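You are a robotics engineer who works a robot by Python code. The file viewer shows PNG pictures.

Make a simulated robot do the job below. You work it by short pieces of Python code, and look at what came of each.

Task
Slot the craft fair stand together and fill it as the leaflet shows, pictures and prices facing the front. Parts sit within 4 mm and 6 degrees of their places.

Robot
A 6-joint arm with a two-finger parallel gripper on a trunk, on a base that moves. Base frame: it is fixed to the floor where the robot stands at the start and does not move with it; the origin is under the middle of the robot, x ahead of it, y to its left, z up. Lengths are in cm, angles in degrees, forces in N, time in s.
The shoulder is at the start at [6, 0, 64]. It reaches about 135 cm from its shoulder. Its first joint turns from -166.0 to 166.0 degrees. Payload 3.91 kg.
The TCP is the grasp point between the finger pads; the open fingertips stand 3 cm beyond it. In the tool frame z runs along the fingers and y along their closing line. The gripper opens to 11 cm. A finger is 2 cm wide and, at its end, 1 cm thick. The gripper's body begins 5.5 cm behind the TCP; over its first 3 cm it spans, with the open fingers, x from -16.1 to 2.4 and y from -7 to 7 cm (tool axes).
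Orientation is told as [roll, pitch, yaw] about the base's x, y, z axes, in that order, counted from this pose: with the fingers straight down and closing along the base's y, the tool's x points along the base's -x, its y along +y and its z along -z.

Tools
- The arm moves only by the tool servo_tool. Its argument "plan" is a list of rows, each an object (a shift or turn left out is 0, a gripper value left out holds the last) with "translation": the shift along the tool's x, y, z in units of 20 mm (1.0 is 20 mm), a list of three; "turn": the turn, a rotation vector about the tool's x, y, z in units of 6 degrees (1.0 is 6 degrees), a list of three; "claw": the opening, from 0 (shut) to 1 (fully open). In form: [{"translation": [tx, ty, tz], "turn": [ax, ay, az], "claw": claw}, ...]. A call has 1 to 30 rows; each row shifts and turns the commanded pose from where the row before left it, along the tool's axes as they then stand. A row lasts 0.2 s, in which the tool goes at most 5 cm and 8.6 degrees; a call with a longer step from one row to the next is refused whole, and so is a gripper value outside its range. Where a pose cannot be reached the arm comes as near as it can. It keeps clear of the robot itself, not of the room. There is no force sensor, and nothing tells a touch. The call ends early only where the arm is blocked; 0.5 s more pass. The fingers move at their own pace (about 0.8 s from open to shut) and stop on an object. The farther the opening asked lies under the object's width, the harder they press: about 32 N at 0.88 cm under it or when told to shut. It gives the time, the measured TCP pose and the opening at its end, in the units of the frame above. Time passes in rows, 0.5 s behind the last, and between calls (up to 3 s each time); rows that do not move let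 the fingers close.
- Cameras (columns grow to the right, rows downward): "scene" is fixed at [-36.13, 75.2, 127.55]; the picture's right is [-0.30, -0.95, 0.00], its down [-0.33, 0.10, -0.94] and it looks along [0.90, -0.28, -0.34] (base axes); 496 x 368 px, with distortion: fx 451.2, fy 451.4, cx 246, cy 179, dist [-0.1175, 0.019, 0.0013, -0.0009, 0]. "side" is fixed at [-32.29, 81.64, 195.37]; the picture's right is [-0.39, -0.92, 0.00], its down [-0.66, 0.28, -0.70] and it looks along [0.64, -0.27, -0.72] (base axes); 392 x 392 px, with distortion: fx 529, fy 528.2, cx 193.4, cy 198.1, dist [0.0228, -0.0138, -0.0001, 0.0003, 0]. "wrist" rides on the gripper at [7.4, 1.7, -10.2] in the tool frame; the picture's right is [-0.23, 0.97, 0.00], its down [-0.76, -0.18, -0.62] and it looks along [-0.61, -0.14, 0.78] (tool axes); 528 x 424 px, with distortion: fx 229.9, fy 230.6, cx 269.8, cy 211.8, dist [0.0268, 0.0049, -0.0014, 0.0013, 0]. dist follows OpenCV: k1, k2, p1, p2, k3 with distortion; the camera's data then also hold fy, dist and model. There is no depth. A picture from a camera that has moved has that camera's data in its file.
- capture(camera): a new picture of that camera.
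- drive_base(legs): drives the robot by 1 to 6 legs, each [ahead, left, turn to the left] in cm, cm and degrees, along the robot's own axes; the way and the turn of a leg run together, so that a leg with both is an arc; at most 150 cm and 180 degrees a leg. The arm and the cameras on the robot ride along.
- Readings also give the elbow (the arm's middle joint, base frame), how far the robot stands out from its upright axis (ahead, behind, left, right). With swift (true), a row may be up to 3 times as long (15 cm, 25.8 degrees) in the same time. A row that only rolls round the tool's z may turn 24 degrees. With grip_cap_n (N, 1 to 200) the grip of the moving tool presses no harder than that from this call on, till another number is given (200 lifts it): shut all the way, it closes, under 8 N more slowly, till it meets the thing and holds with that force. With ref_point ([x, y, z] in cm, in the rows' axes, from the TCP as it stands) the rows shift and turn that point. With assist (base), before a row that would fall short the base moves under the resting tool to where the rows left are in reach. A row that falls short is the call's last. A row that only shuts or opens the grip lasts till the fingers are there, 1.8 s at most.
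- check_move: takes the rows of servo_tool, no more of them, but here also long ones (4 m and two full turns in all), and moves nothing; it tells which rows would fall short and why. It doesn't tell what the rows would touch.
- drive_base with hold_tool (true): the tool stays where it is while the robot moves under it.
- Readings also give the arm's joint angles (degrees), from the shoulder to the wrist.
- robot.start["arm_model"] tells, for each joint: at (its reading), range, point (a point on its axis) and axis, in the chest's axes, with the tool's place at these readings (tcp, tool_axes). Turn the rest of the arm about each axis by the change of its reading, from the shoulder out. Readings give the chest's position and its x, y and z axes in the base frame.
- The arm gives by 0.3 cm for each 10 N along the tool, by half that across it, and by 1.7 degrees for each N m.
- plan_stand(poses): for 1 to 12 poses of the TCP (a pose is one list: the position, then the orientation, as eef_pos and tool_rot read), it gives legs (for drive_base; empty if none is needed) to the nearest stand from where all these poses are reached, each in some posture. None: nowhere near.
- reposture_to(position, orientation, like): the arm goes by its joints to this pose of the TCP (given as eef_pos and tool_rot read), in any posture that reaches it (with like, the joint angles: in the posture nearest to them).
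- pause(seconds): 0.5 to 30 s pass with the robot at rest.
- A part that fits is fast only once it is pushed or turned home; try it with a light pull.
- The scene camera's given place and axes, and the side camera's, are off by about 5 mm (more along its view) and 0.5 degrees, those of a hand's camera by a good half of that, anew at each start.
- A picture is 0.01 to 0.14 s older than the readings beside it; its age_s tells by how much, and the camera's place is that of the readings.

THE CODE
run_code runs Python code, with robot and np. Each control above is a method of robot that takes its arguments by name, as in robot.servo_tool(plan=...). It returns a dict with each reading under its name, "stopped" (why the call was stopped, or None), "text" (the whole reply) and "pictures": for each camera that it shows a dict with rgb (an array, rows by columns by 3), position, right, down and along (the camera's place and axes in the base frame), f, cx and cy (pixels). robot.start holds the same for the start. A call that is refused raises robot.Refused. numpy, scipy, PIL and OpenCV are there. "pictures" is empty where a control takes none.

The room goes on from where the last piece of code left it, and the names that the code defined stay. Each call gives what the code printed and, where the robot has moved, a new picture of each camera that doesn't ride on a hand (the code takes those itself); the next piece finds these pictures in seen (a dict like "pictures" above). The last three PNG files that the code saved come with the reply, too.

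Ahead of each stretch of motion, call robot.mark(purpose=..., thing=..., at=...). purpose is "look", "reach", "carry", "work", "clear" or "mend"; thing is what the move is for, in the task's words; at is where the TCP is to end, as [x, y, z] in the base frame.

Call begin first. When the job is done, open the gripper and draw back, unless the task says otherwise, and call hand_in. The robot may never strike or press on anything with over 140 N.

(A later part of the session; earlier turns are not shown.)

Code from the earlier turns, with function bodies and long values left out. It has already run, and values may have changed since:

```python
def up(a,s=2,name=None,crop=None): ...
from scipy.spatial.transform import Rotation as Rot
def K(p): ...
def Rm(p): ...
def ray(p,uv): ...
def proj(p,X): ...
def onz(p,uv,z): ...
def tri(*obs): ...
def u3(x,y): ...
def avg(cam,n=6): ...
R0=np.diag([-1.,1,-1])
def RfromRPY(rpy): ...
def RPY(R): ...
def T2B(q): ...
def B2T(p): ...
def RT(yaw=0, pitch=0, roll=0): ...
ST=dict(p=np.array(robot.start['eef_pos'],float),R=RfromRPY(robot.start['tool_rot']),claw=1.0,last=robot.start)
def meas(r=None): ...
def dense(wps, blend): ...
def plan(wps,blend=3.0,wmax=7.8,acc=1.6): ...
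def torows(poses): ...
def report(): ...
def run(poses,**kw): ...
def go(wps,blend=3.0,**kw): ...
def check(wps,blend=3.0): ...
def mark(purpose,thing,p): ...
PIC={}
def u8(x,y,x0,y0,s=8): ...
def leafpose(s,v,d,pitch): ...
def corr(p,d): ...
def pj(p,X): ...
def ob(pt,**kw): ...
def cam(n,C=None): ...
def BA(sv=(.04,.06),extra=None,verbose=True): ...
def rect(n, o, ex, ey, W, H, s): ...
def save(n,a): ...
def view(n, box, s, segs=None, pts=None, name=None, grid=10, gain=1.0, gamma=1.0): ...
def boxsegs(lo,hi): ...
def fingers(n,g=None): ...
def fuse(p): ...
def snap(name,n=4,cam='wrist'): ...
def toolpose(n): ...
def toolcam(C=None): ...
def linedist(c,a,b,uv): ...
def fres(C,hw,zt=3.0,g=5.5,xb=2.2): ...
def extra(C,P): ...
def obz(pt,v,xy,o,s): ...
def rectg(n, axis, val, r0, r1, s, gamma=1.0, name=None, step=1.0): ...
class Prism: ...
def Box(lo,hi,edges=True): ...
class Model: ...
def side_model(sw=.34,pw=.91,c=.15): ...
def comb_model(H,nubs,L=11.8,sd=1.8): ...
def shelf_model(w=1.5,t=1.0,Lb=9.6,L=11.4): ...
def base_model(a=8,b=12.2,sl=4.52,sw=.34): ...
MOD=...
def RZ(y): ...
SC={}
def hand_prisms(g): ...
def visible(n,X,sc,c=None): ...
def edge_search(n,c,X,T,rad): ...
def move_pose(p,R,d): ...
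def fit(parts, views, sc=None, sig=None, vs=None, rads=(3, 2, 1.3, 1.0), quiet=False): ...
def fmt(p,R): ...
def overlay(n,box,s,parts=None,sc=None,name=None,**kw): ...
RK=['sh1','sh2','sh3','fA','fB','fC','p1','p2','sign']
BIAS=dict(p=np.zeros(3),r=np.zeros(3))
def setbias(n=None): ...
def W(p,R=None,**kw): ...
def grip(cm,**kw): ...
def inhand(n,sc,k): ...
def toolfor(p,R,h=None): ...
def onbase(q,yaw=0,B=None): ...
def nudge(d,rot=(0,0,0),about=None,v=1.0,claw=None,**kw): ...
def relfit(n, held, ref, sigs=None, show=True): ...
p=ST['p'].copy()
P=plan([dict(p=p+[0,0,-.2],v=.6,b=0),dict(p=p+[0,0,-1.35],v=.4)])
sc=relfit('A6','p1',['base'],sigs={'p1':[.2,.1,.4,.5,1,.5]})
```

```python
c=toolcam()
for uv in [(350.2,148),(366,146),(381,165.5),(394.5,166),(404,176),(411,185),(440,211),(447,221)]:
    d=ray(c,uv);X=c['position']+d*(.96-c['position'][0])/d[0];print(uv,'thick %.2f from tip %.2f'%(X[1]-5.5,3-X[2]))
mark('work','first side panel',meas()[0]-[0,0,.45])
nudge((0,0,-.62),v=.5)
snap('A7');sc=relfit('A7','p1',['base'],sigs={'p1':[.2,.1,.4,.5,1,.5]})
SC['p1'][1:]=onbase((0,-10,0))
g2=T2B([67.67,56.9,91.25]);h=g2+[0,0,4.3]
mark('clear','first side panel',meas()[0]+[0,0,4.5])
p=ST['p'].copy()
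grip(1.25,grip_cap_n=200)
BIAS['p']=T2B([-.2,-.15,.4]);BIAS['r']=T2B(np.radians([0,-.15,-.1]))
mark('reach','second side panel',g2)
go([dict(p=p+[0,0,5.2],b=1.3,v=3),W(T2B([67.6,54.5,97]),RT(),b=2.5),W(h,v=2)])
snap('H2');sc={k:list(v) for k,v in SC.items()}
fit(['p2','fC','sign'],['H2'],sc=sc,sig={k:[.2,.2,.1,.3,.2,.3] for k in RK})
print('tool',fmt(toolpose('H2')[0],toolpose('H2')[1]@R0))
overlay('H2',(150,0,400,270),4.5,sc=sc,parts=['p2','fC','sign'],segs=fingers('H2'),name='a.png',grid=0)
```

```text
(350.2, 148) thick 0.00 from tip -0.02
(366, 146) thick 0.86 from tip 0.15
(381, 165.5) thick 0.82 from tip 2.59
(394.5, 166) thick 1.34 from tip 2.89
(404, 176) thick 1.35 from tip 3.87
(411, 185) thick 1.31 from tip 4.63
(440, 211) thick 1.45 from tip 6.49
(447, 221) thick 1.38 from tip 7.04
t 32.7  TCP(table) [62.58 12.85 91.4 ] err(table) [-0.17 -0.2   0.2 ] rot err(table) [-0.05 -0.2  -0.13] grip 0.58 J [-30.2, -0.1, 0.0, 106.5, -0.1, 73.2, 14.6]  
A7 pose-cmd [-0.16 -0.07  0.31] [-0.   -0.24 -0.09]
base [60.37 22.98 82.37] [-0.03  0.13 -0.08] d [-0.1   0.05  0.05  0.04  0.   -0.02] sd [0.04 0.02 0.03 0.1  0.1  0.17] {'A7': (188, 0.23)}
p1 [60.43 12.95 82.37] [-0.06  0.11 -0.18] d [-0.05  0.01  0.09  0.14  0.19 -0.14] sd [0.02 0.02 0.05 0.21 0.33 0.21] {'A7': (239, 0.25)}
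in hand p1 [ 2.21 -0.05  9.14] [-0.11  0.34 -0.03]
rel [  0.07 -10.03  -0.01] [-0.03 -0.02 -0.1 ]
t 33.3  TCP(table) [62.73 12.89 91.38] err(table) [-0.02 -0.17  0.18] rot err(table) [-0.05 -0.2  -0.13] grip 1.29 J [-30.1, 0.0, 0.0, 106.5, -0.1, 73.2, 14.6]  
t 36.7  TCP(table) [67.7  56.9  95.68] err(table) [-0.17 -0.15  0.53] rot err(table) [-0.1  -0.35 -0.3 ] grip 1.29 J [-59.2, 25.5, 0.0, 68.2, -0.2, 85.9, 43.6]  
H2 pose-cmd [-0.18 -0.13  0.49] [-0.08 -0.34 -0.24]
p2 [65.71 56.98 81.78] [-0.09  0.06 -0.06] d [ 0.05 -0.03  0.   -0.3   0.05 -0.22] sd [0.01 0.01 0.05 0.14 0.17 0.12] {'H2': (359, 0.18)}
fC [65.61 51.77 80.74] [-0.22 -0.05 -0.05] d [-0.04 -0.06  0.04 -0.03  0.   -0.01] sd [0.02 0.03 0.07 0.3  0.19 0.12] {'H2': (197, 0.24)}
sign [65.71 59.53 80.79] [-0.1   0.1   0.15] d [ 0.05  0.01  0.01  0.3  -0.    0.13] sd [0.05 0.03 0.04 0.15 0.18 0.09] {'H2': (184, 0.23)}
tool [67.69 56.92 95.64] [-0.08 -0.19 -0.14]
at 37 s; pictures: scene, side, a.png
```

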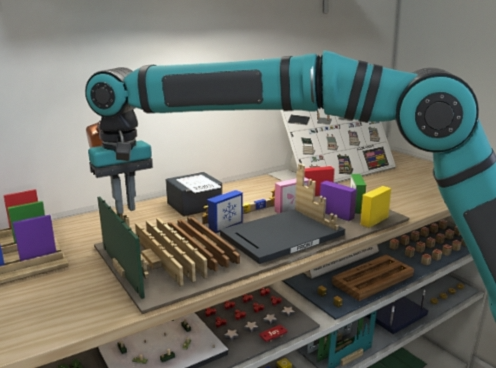

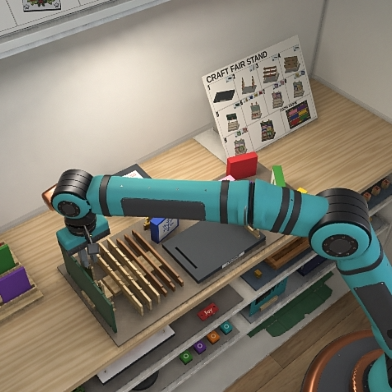

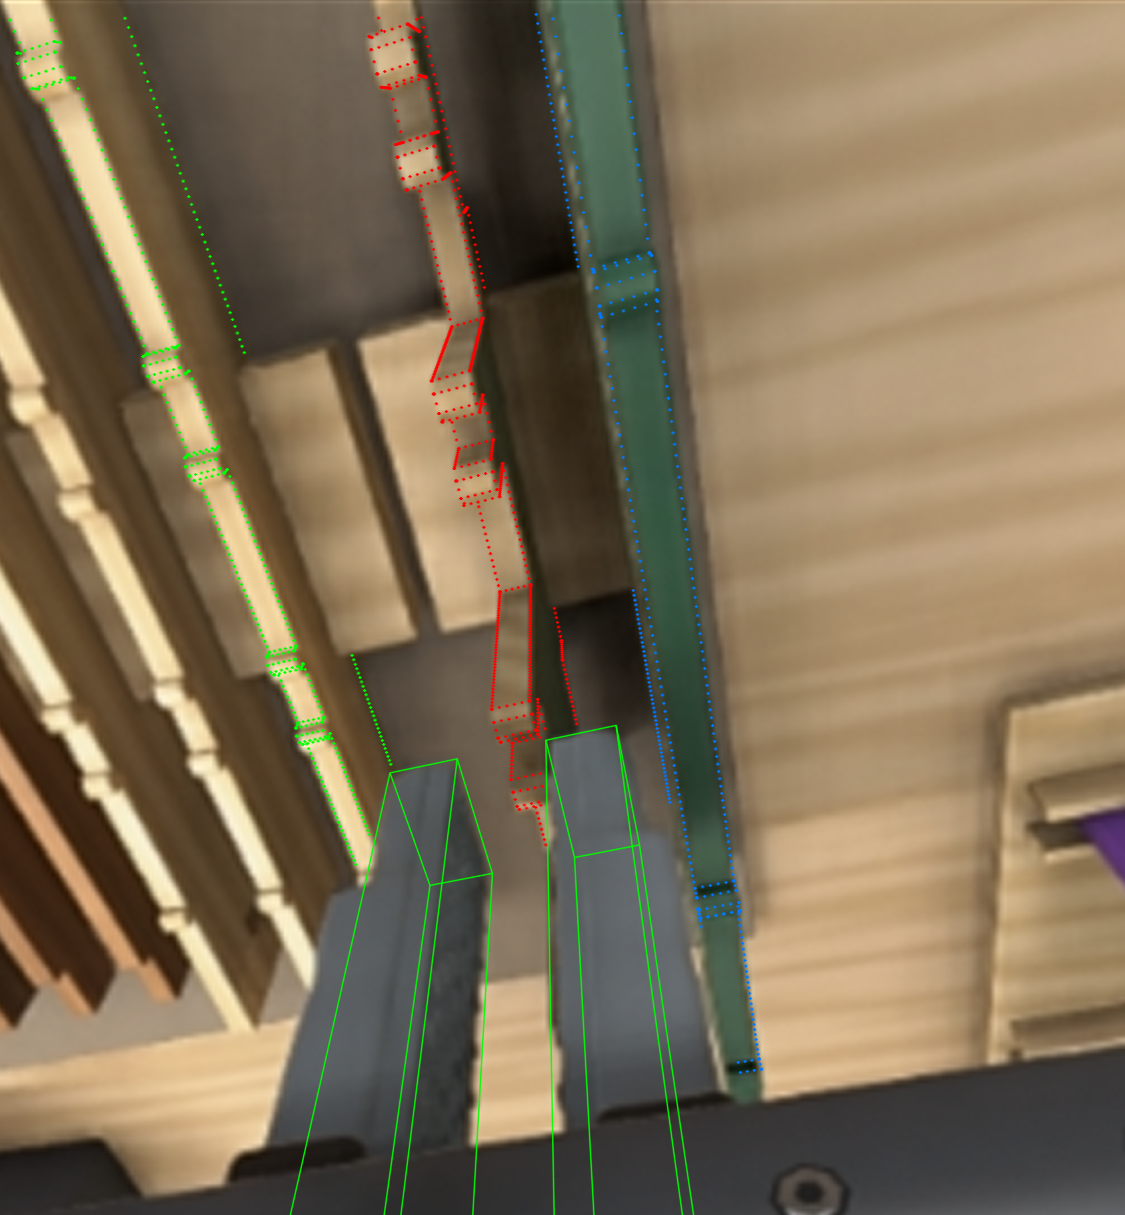

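```python
nudge((-.08,-.05,-4.15),rot=(0,.1,.1),v=2.0);grip(0)
snap('G2');sc={k:list(v) for k,v in SC.items()}
fit(['p2','fC'],['G2'],sc=sc,sig={k:[.2,.2,.1,.5,.3,.5] for k in RK})
HELD=inhand('G2',sc,'p2')
BIAS['p']=T2B([-.15,-.05,.33]);BIAS['r']=T2B(np.radians([.15,-.25,-.12]))
pp,RR=toolfor(*onbase((0,10,1.7)))
mark('carry','second side panel',toolfor(*onbase((0,10,0)))[0])
up_=ST['p']+[0,0,6.0];z=up_[2];q=B2T(pp)
r=go([dict(p=ST['p']+[0,0,2],v=1.8,b=.5),dict(p=up_,b=1.2,v=3),dict(p=T2B([q[0]+.3,44,z]),b=3),W(pp+[0,0,2.6],RR,b=1.5),W(pp,v=1.5)])
snap('B1');sc=relfit('B1','p2',['base'])
overlay('B1',(100,0,400,200),5.5,sc=sc,name='a.png',grid=0)
```

```text
t 37.7  TCP(table) [67.45 57.04 91.3 ] err(table) [-0.34  0.04  0.3 ] rot err(table) [-0.2  -0.35  0.2 ] grip 1.29 J [-59.3, 25.6, 0.0, 72.5, -0.2, 81.6, 43.3]  
t 38.2  TCP(table) [67.57 57.15 91.42] err(table) [-0.22  0.15  0.42] rot err(table) [-0.2  -0.25  0.2 ] grip 0.58 J [-59.3, 25.7, 0.0, 72.4, -0.1, 81.7, 43.2]  
G2 pose-cmd [-0.18  0.11  0.43] [-0.12 -0.23  0.23]
p2 [65.77 57.05 81.85] [-0.22  0.23  0.3 ] d [ 0.11  0.03  0.07 -0.43  0.22  0.14] sd [0.01 0.02 0.04 0.19 0.22 0.16] {'G2': (279, 0.21)}
fC [65.63 51.78 80.76] [-0.37 -0.04  0.01] d [-0.02 -0.05  0.05 -0.18  0.02  0.06] sd [0.03 0.04 0.06 0.48 0.28 0.15] {'G2': (183, 0.28)}
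in hand p2 [ 1.84 -0.03  9.58] [-0.09  0.2  -0.14]
t 41.2  TCP(table) [62.36 32.89 93.27] err(table) [-0.08 -0.1  -0.01] rot err(table) [ 0.06 -0.05  0.1 ] grip 0.58 J [-47.2, 6.7, 0.0, 96.7, -0.1, 76.4, 31.2]  
B1 pose-cmd [-0.13 -0.05  0.07] [ 0.05 -0.    0.18]
base [60.57 23.   82.34] [-0.09  0.14  0.03] d [ 0.09  0.07  0.02 -0.02  0.01  0.09] sd [0.03 0.02 0.04 0.1  0.1  0.14] {'B1': (332, 0.24)}
p2 [60.45 32.9  83.81] [-0.01  0.32  0.17] d [-0.01  0.    0.04  0.09  0.07 -0.07] sd [0.01 0.01 0.04 0.14 0.21 0.12] {'B1': (309, 0.19)}
in hand p2 [ 1.85 -0.03  9.54] [-0.01  0.27 -0.2 ]
rel [-0.12  9.9   1.48] [0.07 0.18 0.14]
at 41 s; pictures: scene, side, a.png
```

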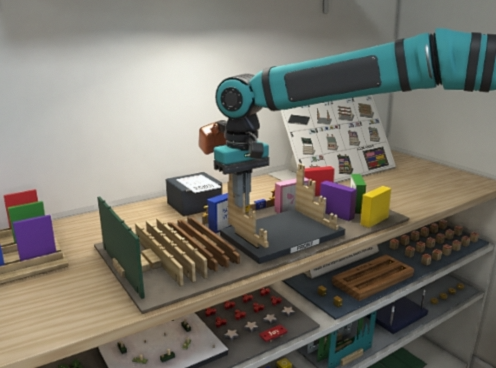

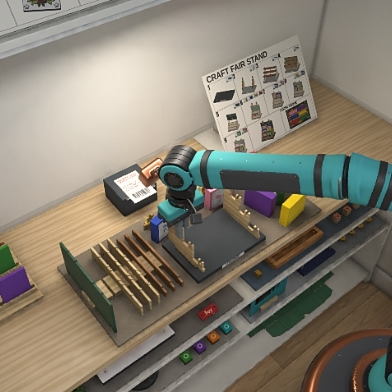

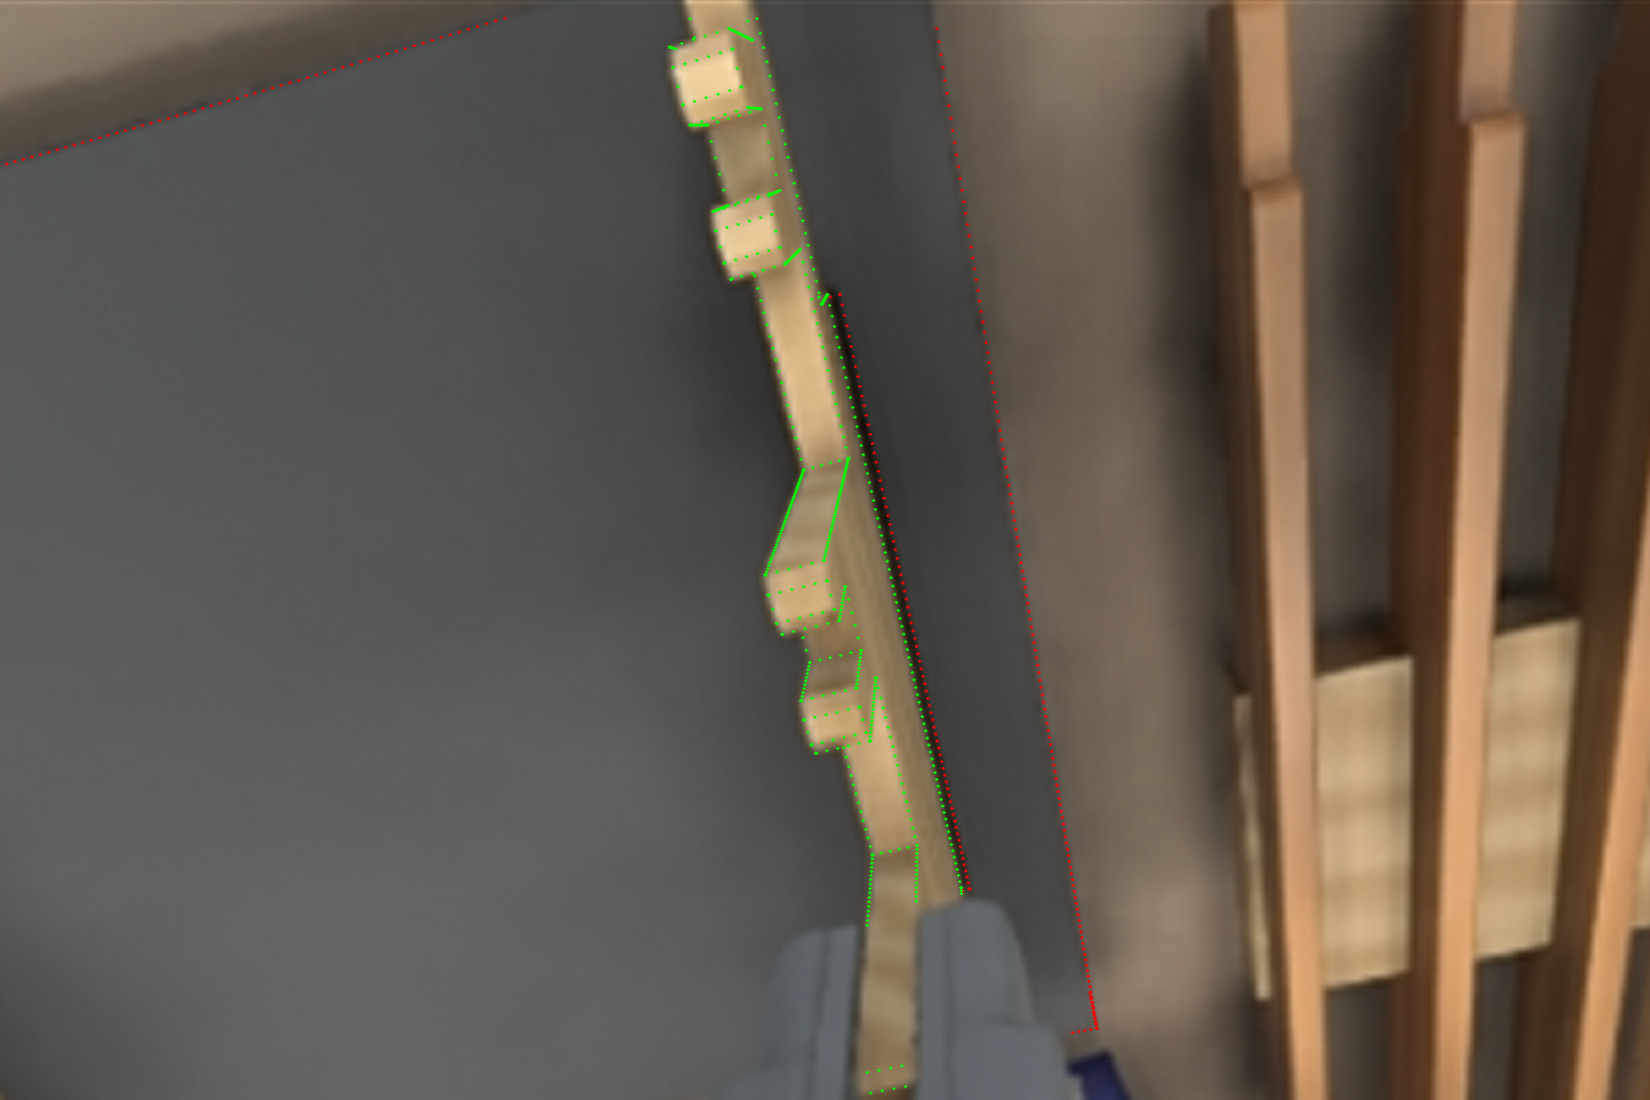

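```python
mark('work','second side panel',meas()[0]-[0,0,1.5])
z0=meas()[0][2];p=ST['p'].copy();Q=Rot.from_euler('z',-.1,degrees=True).as_matrix()
go([dict(p=p+T2B([.13,.1,-.1]),R=Q@ST['R'],v=.3,b=0),dict(p=p+T2B([.13,.1,-.85]),v=.4)])
dz=z0-meas()[0][2];print('went down',dz)
if dz>.65:
    nudge((0,0,-1.0),v=.5);print('went down',z0-meas()[0][2])
snap('B2');sc=relfit('B2','p2',['base'])
overlay('B2',(100,0,400,200),5.5,sc=sc,name='a.png',grid=0)
```

```text
t 42.0  TCP(table) [62.38 32.99 92.88] err(table) [-0.18 -0.1   0.45] rot err(table) [0.06 0.05 0.2 ] grip 0.58 J [-47.2, 7.0, 0.0, 96.9, 0.0, 76.1, 31.2]  
went down 0.39000000000000057
B2 pose-cmd [-0.16 -0.11  0.48] [0.04 0.06 0.23]
base [60.54 22.92 82.35] [-0.06  0.14  0.05] d [ 0.07 -0.01  0.03  0.    0.01  0.11] sd [0.03 0.02 0.04 0.1  0.1  0.14] {'B2': (394, 0.29)}
p2 [60.55 32.94 83.36] [-0.06  0.39  0.15] d [-0.01 -0.    0.03  0.06  0.08 -0.05] sd [0.01 0.02 0.04 0.18 0.21 0.15] {'B2': (262, 0.21)}
in hand p2 [ 1.85 -0.03  9.55] [-0.04  0.28 -0.18]
rel [ 0.01 10.02  1.02] [0.01 0.25 0.09]
at 42 s; pictures: scene, side, a.png
```

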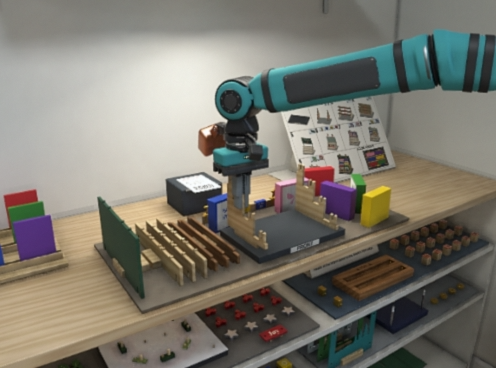

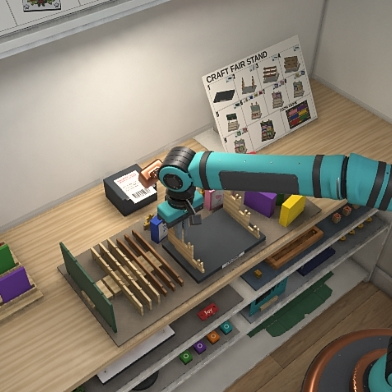

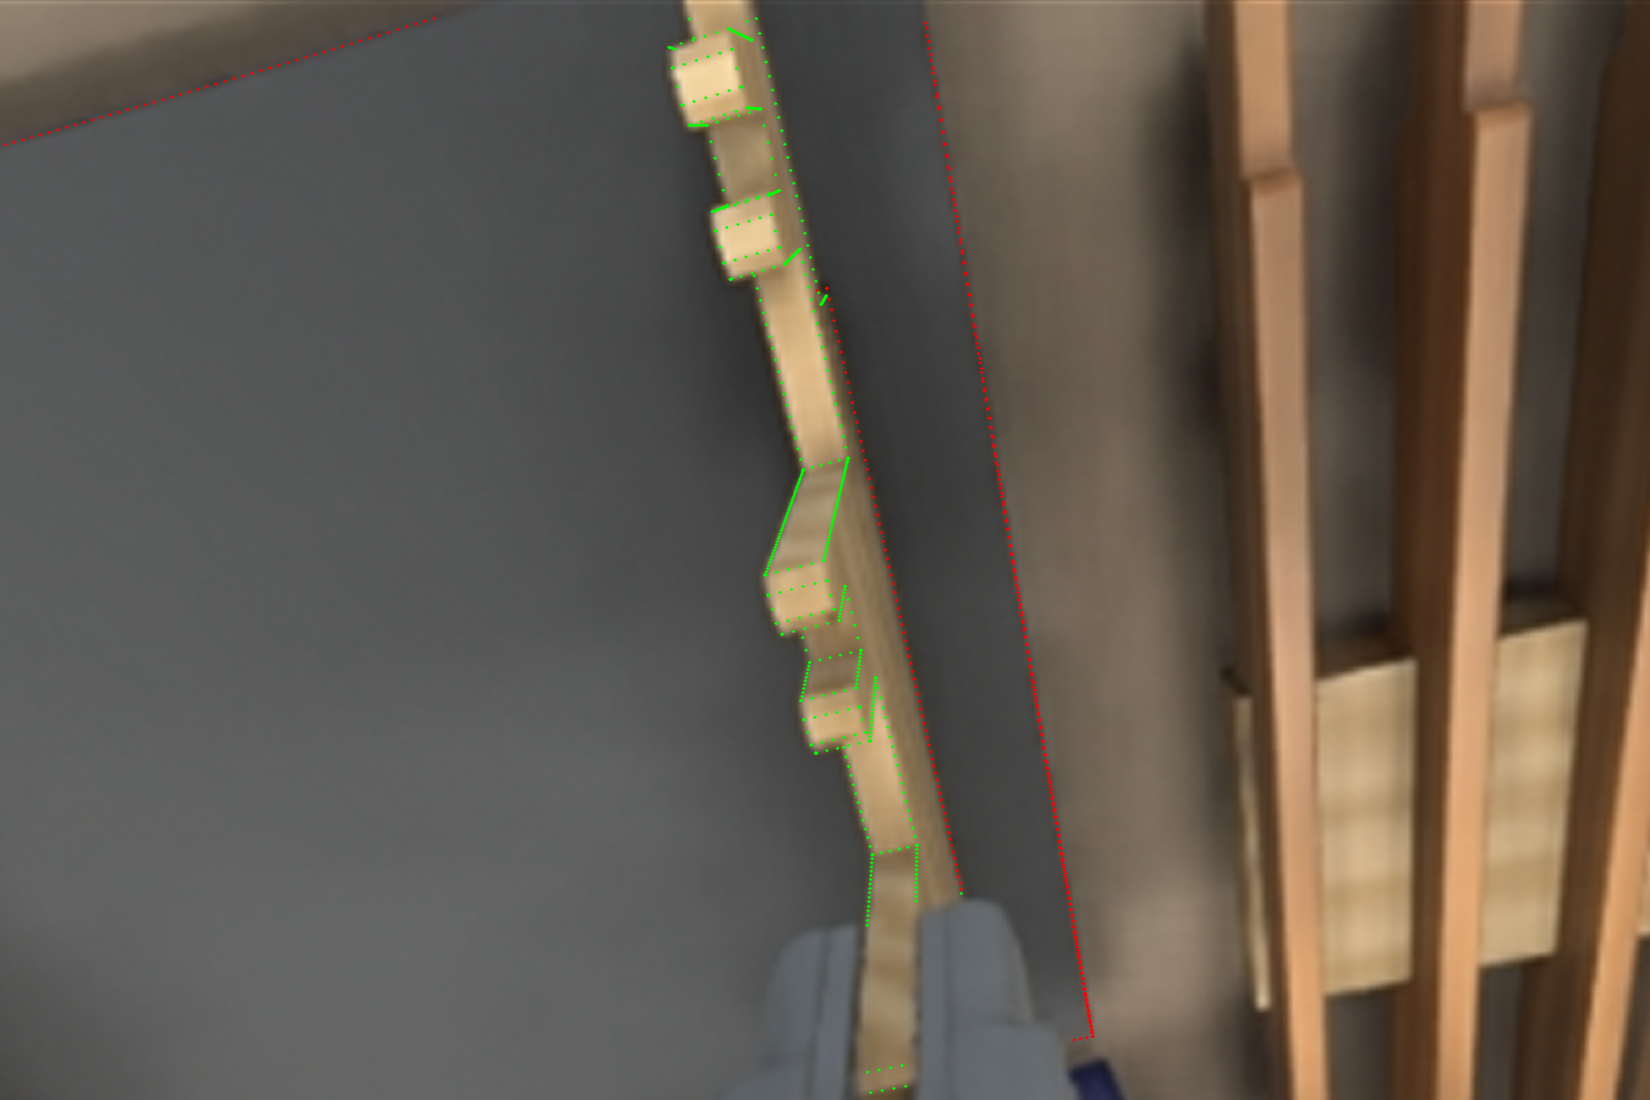

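```python
mark('mend','second side panel',meas()[0]-[0,0,1.0])
z1=meas()[0][2]
nudge((0,-.12,.17),rot=(0,0,-.08),v=.15)
snap('B3');sc=relfit('B3','p2',['base'])
view('B3',(220,30,300,180),9,name='a.png',grid=0,gamma=.7)
```

```text
t 43.0  TCP(table) [62.37 32.91 92.71] err(table) [-0.19 -0.06  0.11] rot err(table) [0.16 0.05 0.08] grip 0.58 J [-47.1, 6.9, 0.0, 97.0, 0.2, 75.9, 31.2]  
B3 pose-cmd [-0.13 -0.05  0.16] [0.18 0.12 0.11]
base [60.51 22.91 82.32] [-0.05  0.14 -0.  ] d [ 0.04 -0.02 -0.01  0.01  0.01  0.06] sd [0.03 0.02 0.04 0.1  0.1  0.15] {'B3': (372, 0.35)}
p2 [60.56 32.91 83.22] [ 0.11  0.44 -0.03] d [-0.01  0.    0.03  0.09  0.06 -0.02] sd [0.01 0.02 0.04 0.19 0.21 0.16] {'B3': (261, 0.21)}
in hand p2 [ 1.85 -0.03  9.54] [-0.01  0.27 -0.16]
rel [ 0.05 10.    0.91] [ 0.17  0.3  -0.03]
at 43 s; pictures: scene, side, a.png
```

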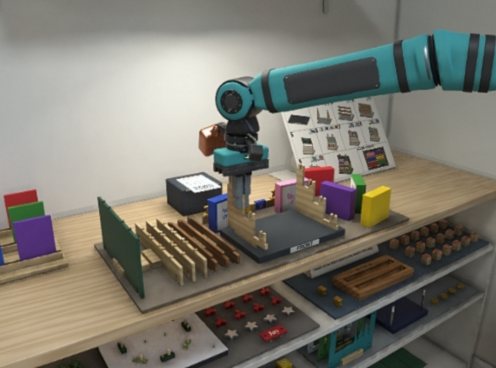

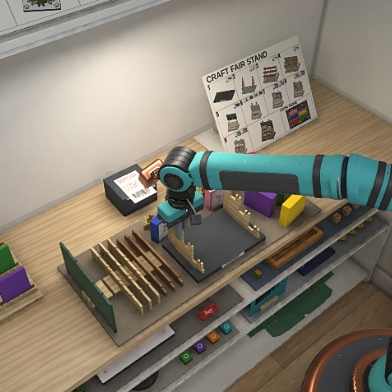

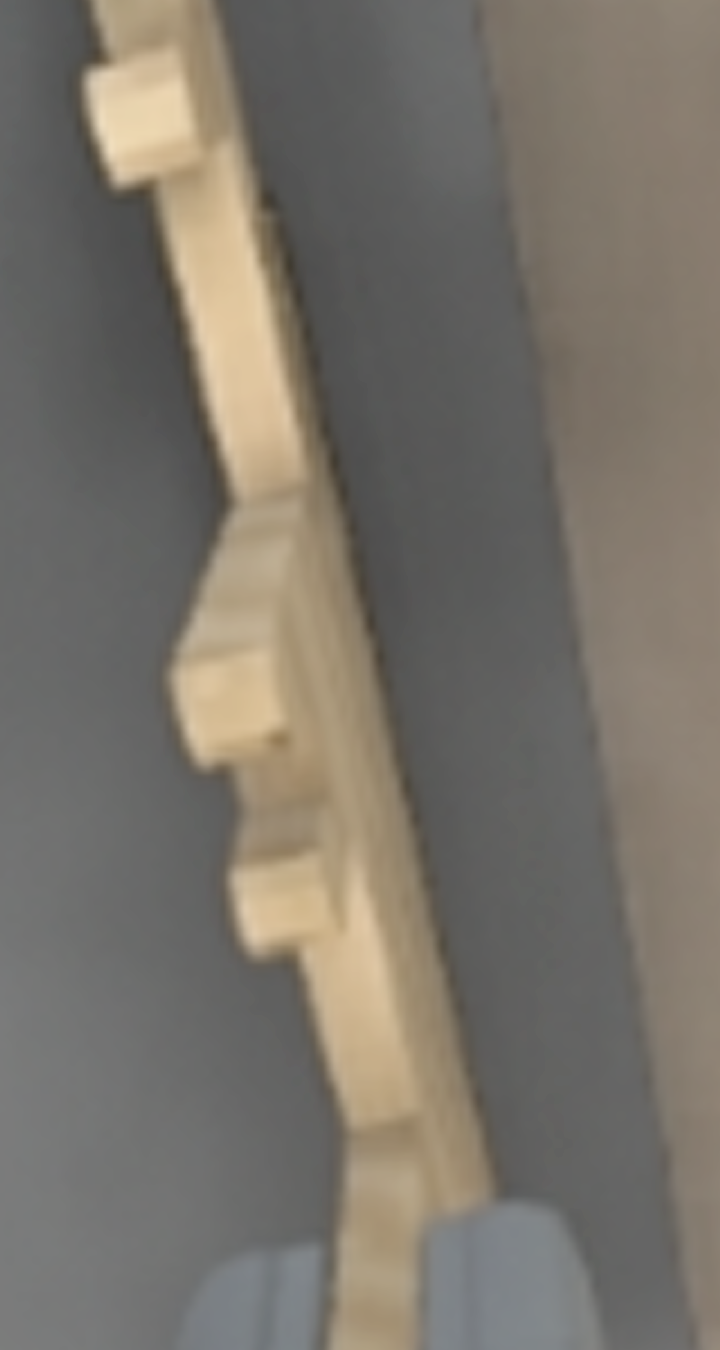

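```python
mark('work','second side panel',meas()[0]-[0,0,.9])
nudge((0,0,-1.15),v=.5)
snap('B4');sc=relfit('B4','p2',['base'])
SC['p2'][1:]=onbase((0,10,0))
PIC['S2']=avg('scene');PIC['D2']=avg('side')
tp,tR=toolpose('B4')
def tb(lo,hi,col,pose): return [(pose[0]+pose[1]@a,pose[0]+pose[1]@b,col) for a,b in boxsegs(lo,hi)]
def hs(pose): return tb((-16.1,-4,-13),(-11,4,-7.5),(0,255,0),pose)+tb((-2.4,-6.1,-11.5),(2.4,6.1,-5.5),(255,0,0),pose)
save('a.png',np.hstack([view('S2',(185,70,285,210),8,hs((tp,tR)),grid=0),view('D2',(135,125,235,265),8,hs((tp,tR)),grid=0)]))
save('b.png',np.hstack([view('S0',(190,30,330,170),6,hs(toolpose('w0')),grid=0),view('D0',(150,220,290,360),6,hs(toolpose('w0')),grid=0)]))
rectg('L1','z',80.4,(10,55),(46,56),36,name='c.png')
```

```text
t 44.0  TCP(table) [62.41 32.94 91.98] err(table) [-0.15 -0.03  0.53] rot err(table) [ 0.06 -0.15  0.08] grip 0.58 J [-47.2, 7.1, 0.0, 97.8, -0.1, 74.9, 31.4]  
B4 pose-cmd [-0.19 -0.01  0.58] [ 0.06 -0.18  0.11]
base [60.53 22.95 82.38] [-0.08  0.13 -0.04] d [ 0.06  0.03  0.06 -0.01  0.01  0.02] sd [0.03 0.02 0.03 0.1  0.1  0.14] {'B4': (372, 0.28)}
p2 [60.55 32.94 82.48] [ 0.03  0.14 -0.05] d [-0.01  0.01  0.04  0.12  0.07 -0.04] sd [0.01 0.02 0.04 0.19 0.21 0.15] {'B4': (255, 0.21)}
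in hand p2 [ 1.85 -0.02  9.54] [ 0.02  0.28 -0.18]
rel [0.01 9.99 0.11] [ 0.11  0.01 -0.01]
at 44 s; pictures: scene, side, a.png, b.png, c.png
```

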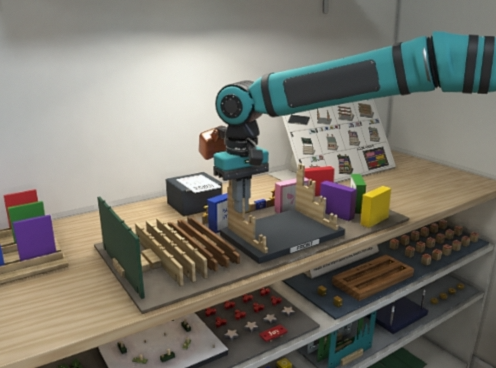

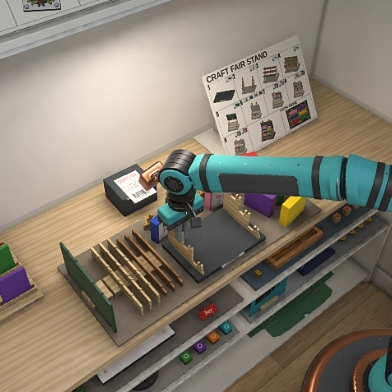

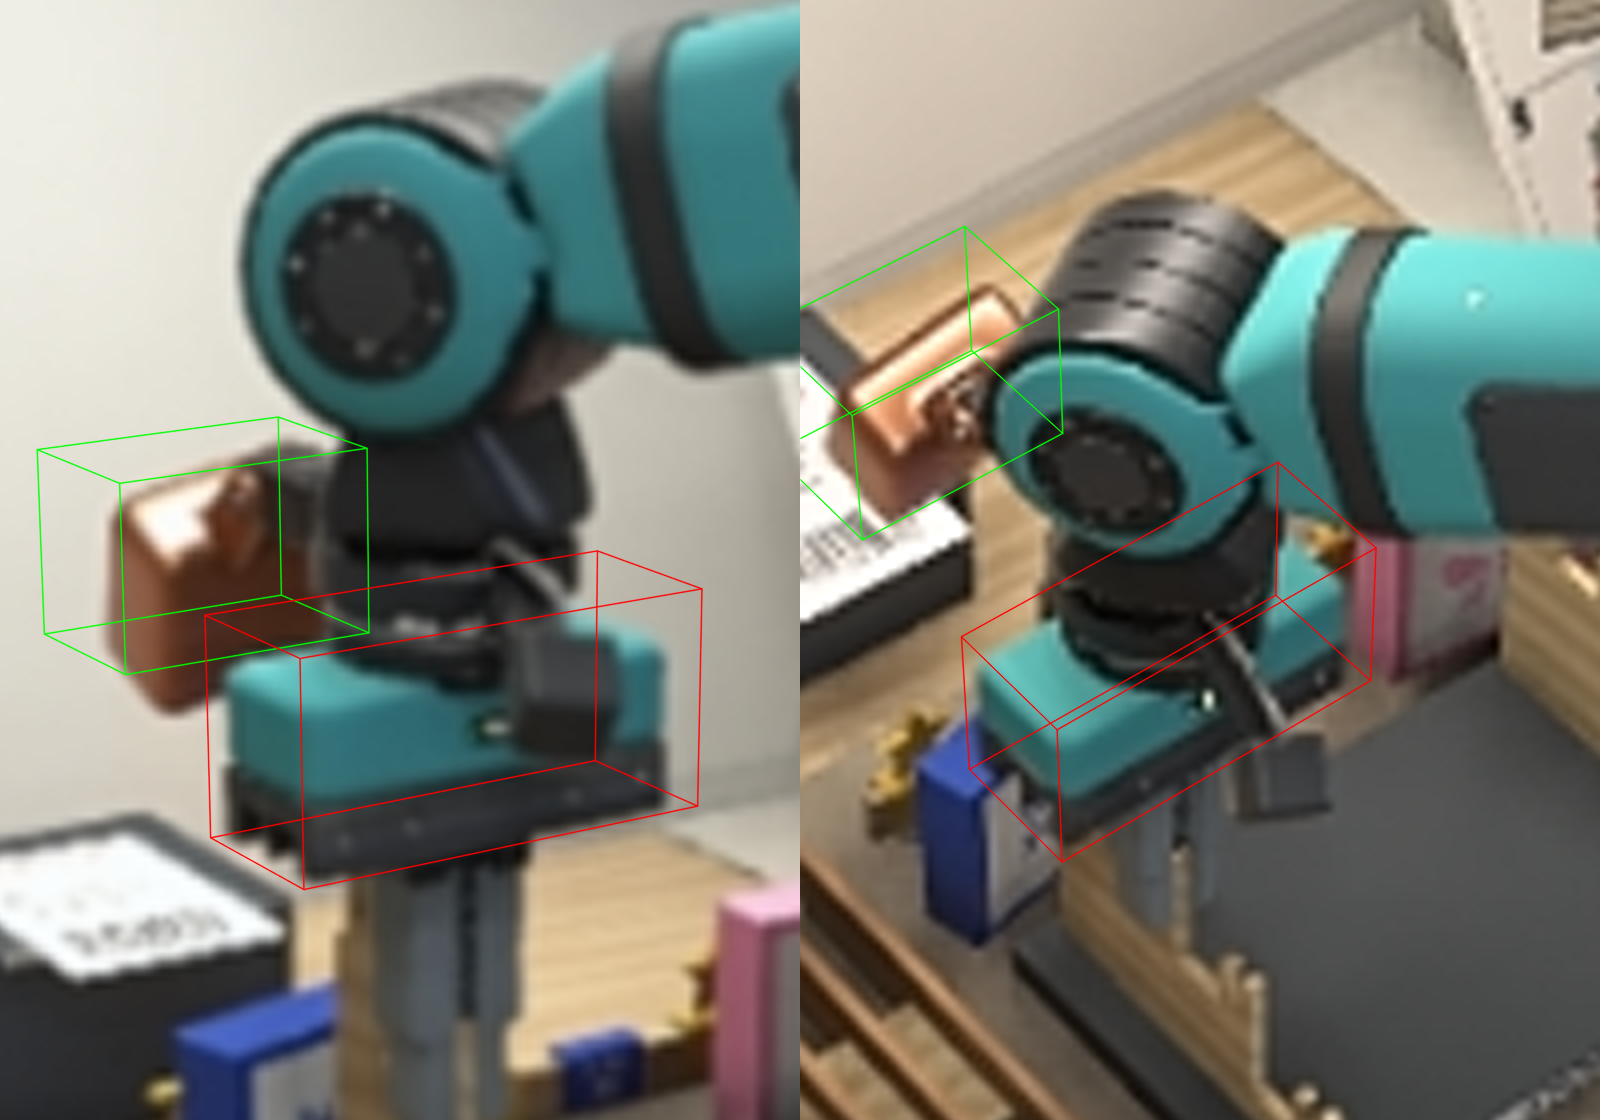

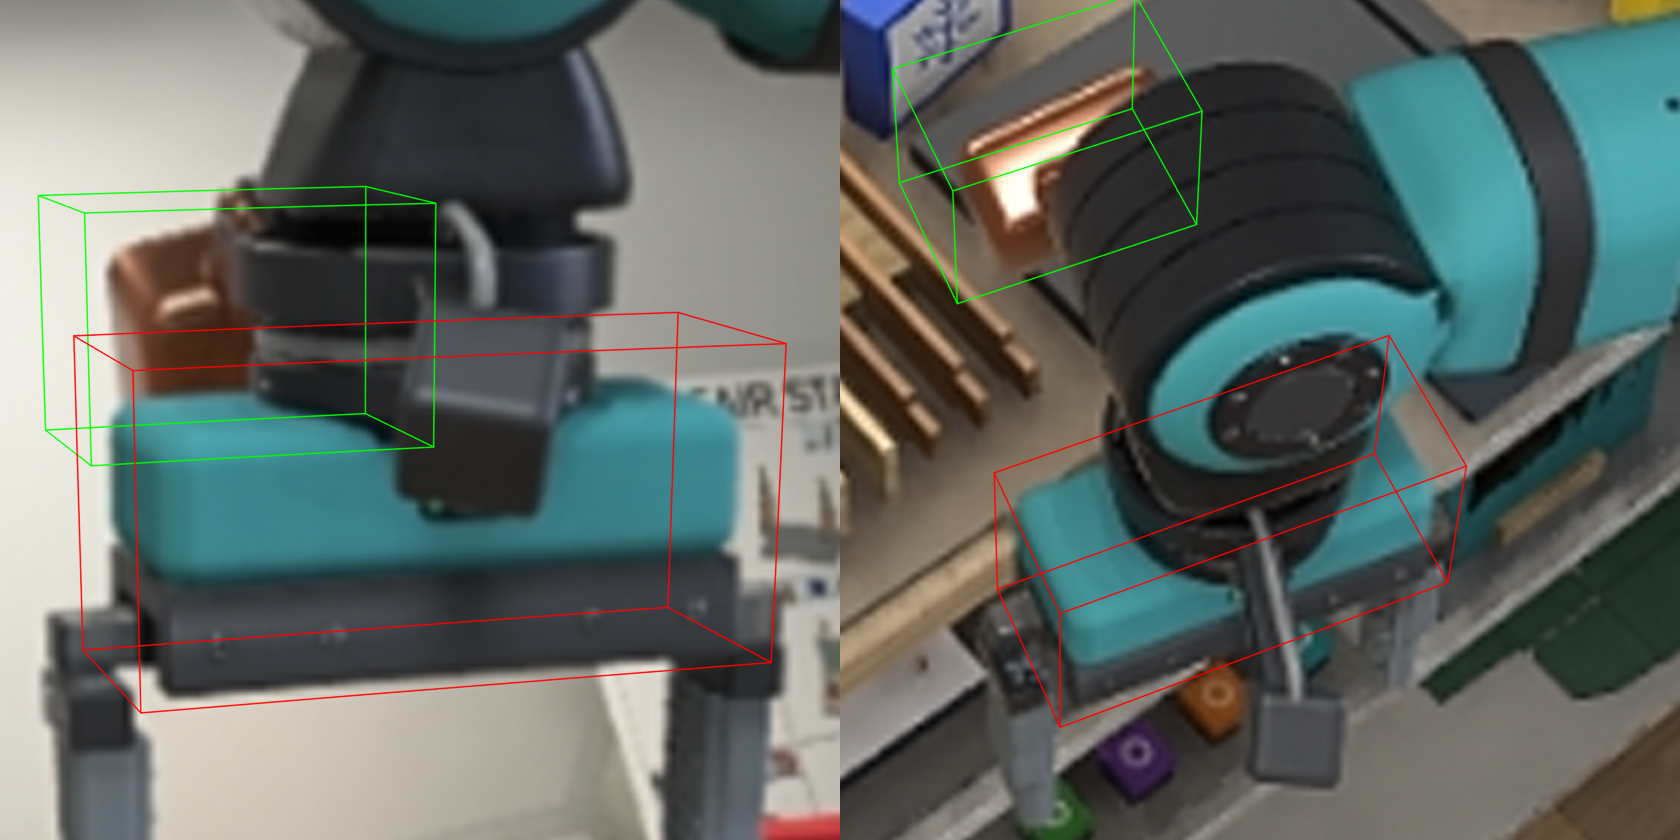

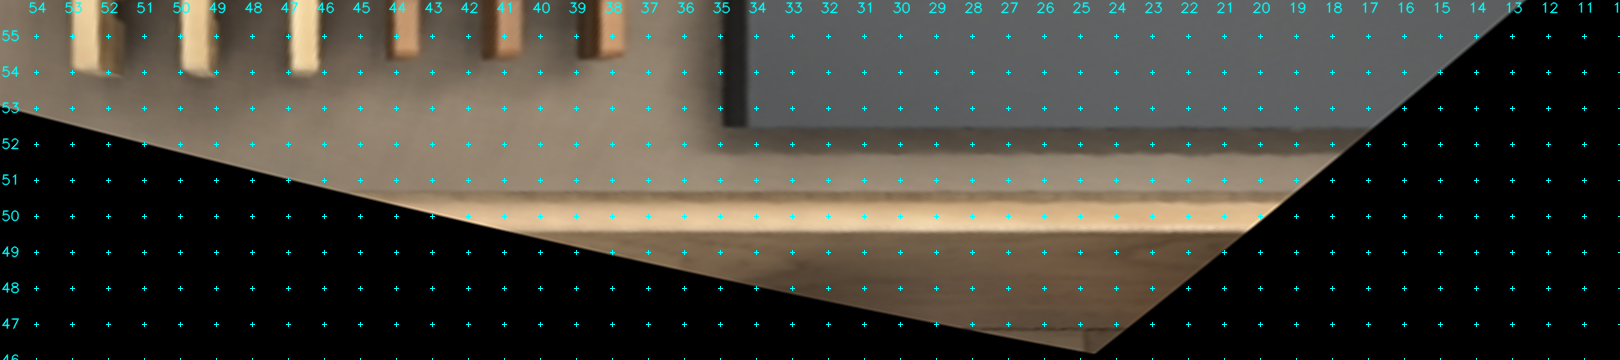

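```python
for uv in [(93,281),(430,228.5),(477,286),(55,340)]:
    d=ray(c,uv);print(uv,c['position']+d*(-5.5-c['position'][2])/d[2], c['position']+d*(2.36-c['position'][0])/d[0])
for n,uvs in [('L2',[(1253,361),(1010,463),(753,495),(553,527),(486,458),(273,218),(158,98),(242,540),(348,643)])]:
    for uv in uvs: print(uv,B2T(onz(cam(n),u3(*uv),80.72)))
X,e=tri((cam('L2'),u3(748,610)),(cam('L3'),u3(232,631)));print('pink top',B2T(X),e)
X,e=tri((cam('L2'),u3(1393,457)),(cam('L1'),u3(617,714)));print('blue top',B2T(X),e)
save('a.png',np.vstack([rectg('D0','z',88.2,(-15,42),(50,84),22,step=2),rectg('L2','z',88.2,(-15,42),(50,84),22,step=2)]))
view('A1b',(0,0,528,290),3,name='b.png',grid=0)
```

```text
(93, 281) [ 2.33 -5.29 -5.5 ] [ 2.36 -5.25 -5.53]
(430, 228.5) [ 2.32  5.36 -5.5 ] [ 2.36  5.34 -5.53]
(477, 286) [-0.87  7.38 -5.5 ] [ 2.36  5.32 -7.32]
(55, 340) [-1.05 -9.74 -5.5 ] [ 2.36 -5.09 -7.38]
(1253, 361) [70.23 35.3  80.72]
(1010, 463) [72.1  26.44 80.72]
(753, 495) [70.88 15.84 80.72]
(553, 527) [70.25  7.04 80.72]
(486, 458) [66.69  6.   80.72]
(273, 218) [57.89  4.03 80.72]
(158, 98) [54.79  3.13 80.72]
(242, 540) [67.69 -5.94 80.72]
(348, 643) [73.86 -5.6  80.72]
pink top [70.82 16.   88.49] [0.0, 0.0]
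blue top [70.1  35.11 88.91] [2.4, 1.7]
at 44 s; pictures: a.png, b.png
```

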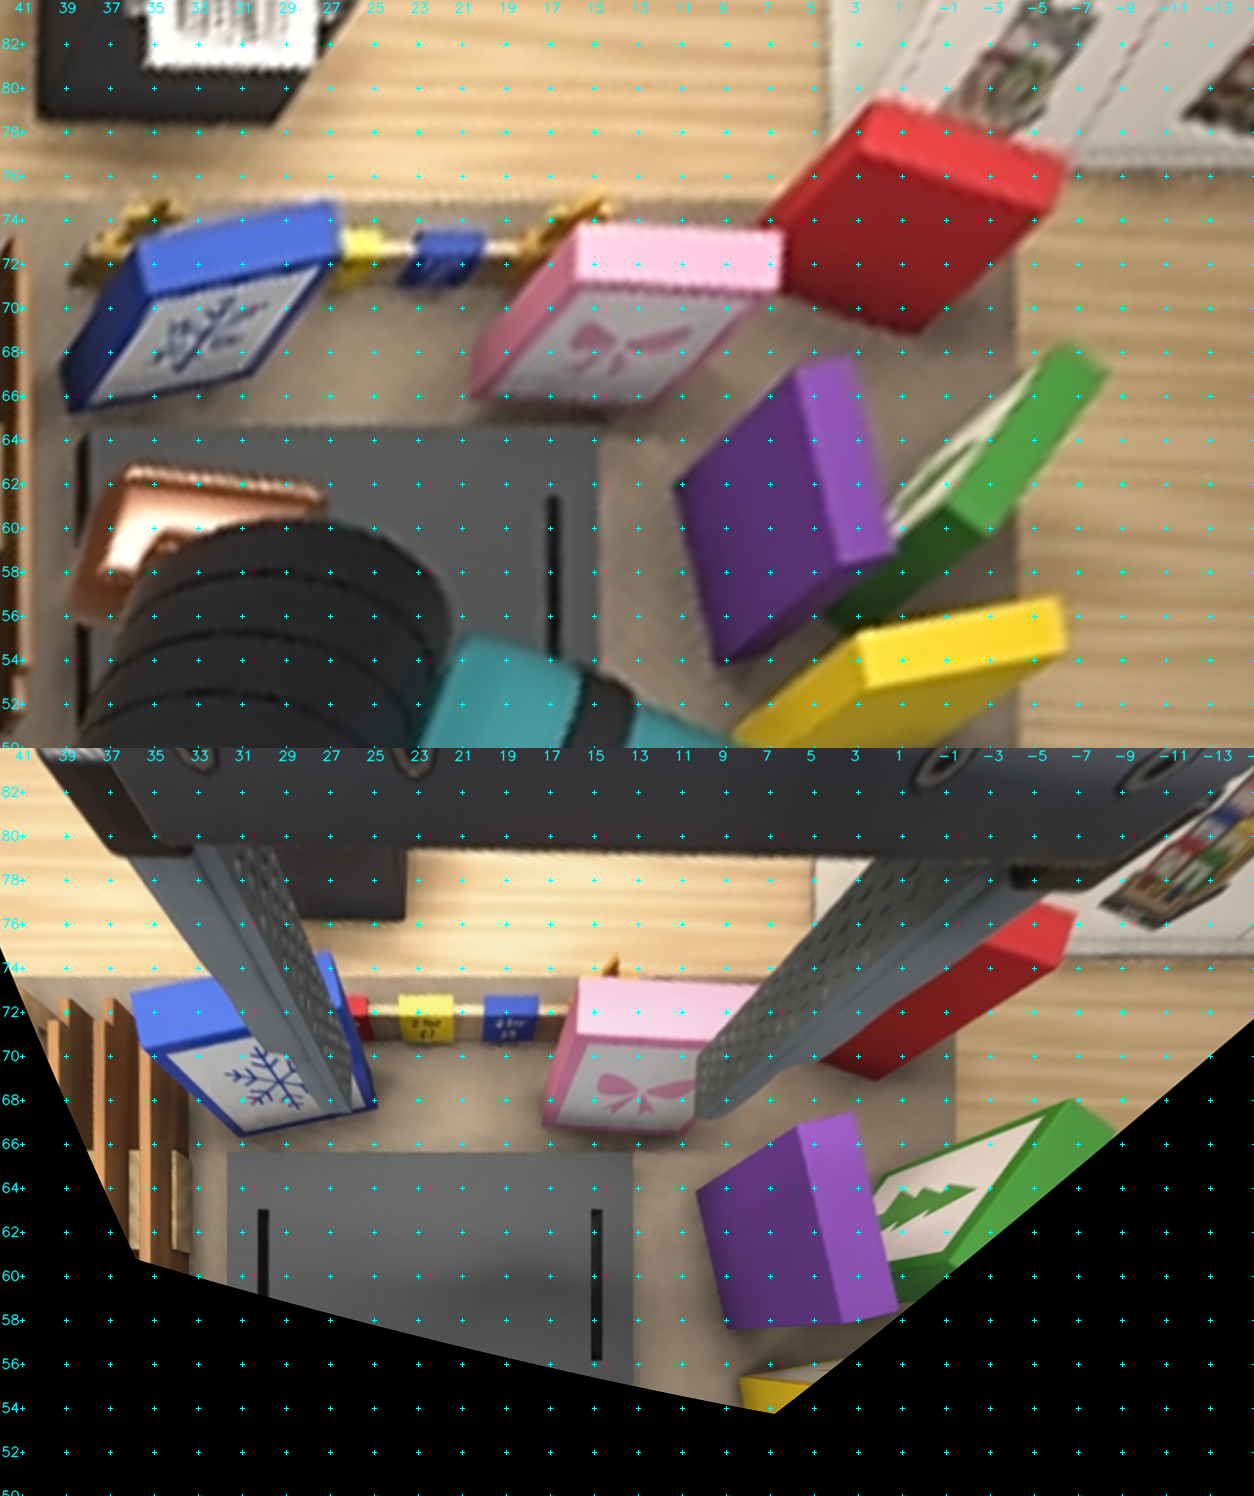

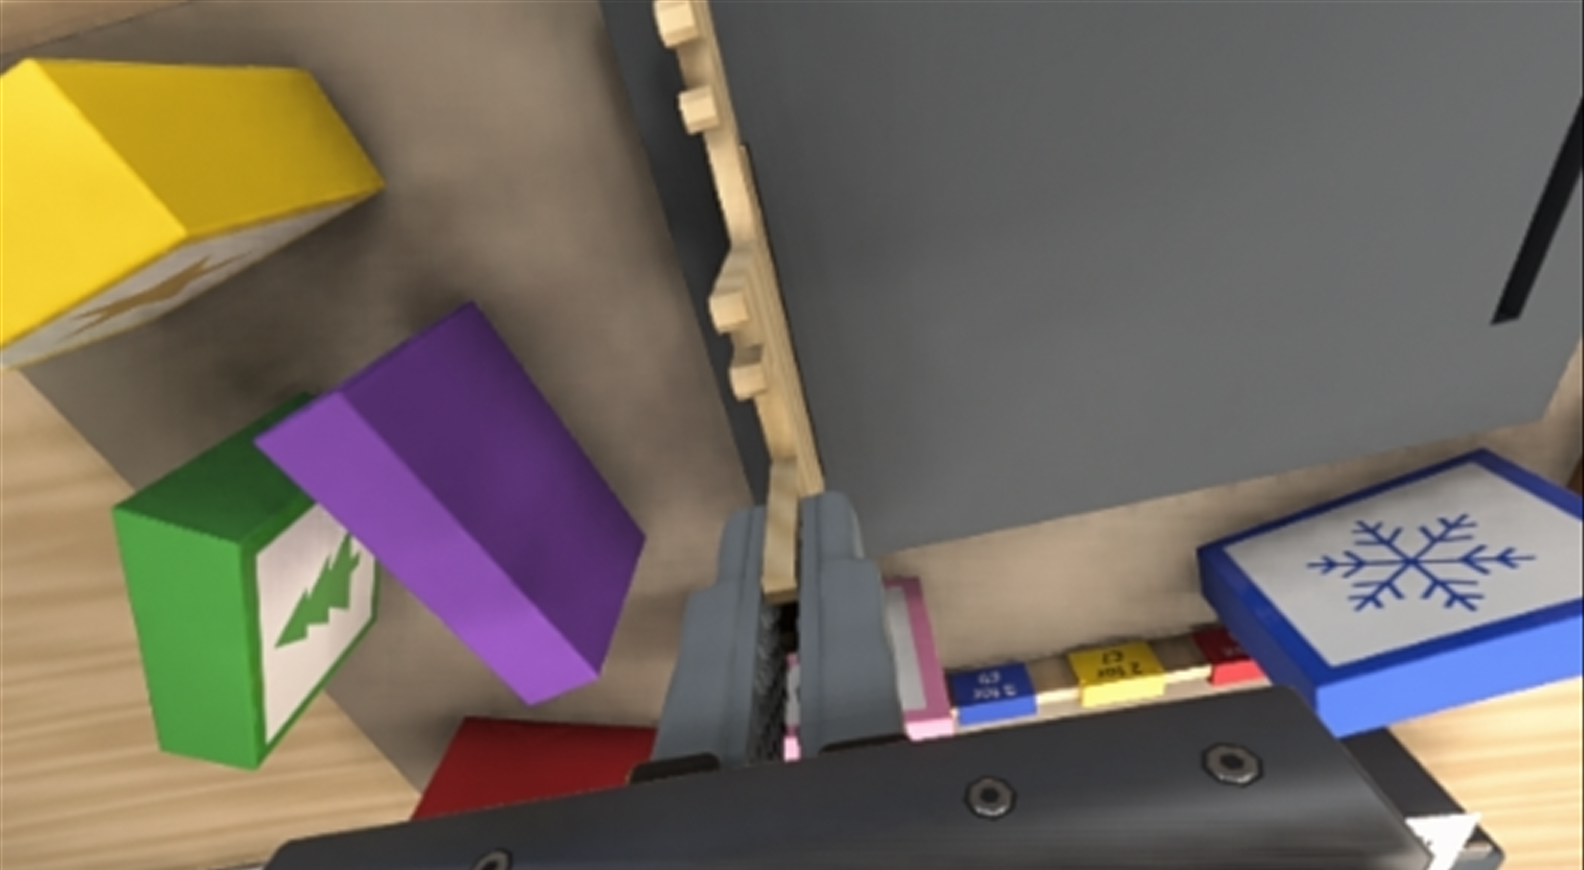

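```python
def card_model(w=4.6,t=1.3,h=8.0): return Model([Box((-w,-t,0),(w,t,h))])
MOD['card']=card_model()
for k,(u_,v_,y_) in dict(blue=(72.44,31.14,-78),pink=(71.95,11.3,-92.5),purple=(62.57,3.75,12.6),green=(63.5,-4.7,142),yellow=(54.45,-1.65,102),red=(76.6,-1.8,71)).items(): SC[k]=['card',T2B([u_,v_,80.72]),RZ(y_)]
CARDS=['blue','pink','purple','green','yellow','red']
sc={k:list(SC[k]) for k in CARDS+['base']}
VS=['L1','L2','L3','A1b','S1','D0']
fit(CARDS,VS,sc=sc,sig={k:[.4,.4,.05,.1,.1,3] for k in CARDS},rads=(5,3.5,2.2,1.3))
for k in CARDS: SC[k]=sc[k]
overlay('L2',(0,0,528,290),3,sc=sc,name='a.png',grid=0);overlay('A1b',(0,0,528,290),3,sc=sc,name='b.png',grid=0);overlay('S1',(190,150,410,270),7,sc=sc,name='c.png',grid=0)
```

```text
blue [72.45 31.14 80.59] [  0.06  -0.07 -75.66] d [ 0.    0.01 -0.13  0.06 -0.07  2.34] sd [0.01 0.02 0.02 0.09 0.09 0.27] {'L1': (169, 0.44), 'L2': (217, 0.49), 'L3': (205, 0.56), 'A1b': (104, 0.45), 'S1': (255, 0.58), 'D0': (291, 0.43)}
pink [71.81 11.28 80.59] [  0.09  -0.07 -93.12] d [ 0.03 -0.14 -0.13  0.09 -0.07 -0.62] sd [0.03 0.02 0.02 0.09 0.09 0.24] {'L1': (250, 0.26), 'L2': (199, 0.36), 'L3': (264, 0.24), 'A1b': (34, 0.93), 'S1': (218, 0.78), 'D0': (253, 0.79)}
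purple [62.53  3.89 80.67] [-0.12  0.12 12.46] d [-0.01  0.14 -0.05 -0.12  0.12 -0.14] sd [0.01 0.02 0.02 0.09 0.09 0.25] {'L1': (43, 0.42), 'L2': (236, 0.72), 'L3': (50, 0.44), 'A1b': (292, 0.5), 'S1': (284, 0.51), 'D0': (291, 0.39)}
green [63.37 -4.18 80.73] [  0.02  -0.04 137.6 ] d [ 0.42 -0.33  0.01  0.02 -0.05 -4.4 ] sd [0.05 0.03 0.04 0.09 0.09 0.16] {'L2': (74, 0.15), 'A1b': (122, 0.82), 'S1': (144, 0.53), 'D0': (197, 0.56)}
yellow [54.32 -1.23 80.74] [ 0.13  0.06 99.41] d [ 0.44  0.04  0.02  0.13  0.05 -2.59] sd [0.03 0.01 0.04 0.08 0.1  0.11] {'L2': (56, 0.98), 'A1b': (200, 0.41), 'S1': (268, 0.51), 'D0': (263, 0.52)}
red [76.32 -1.44 80.67] [-0.06  0.03 72.81] d [ 0.25  0.38 -0.05 -0.06  0.03  1.81] sd [0.04 0.05 0.03 0.1  0.09 0.25] {'L1': (92, 0.19), 'L2': (80, 0.28), 'L3': (112, 0.3), 'A1b': (57, 0.42), 'S1': (162, 0.37), 'D0': (254, 0.74)}
at 44 s; pictures: a.png, b.png, c.png
```

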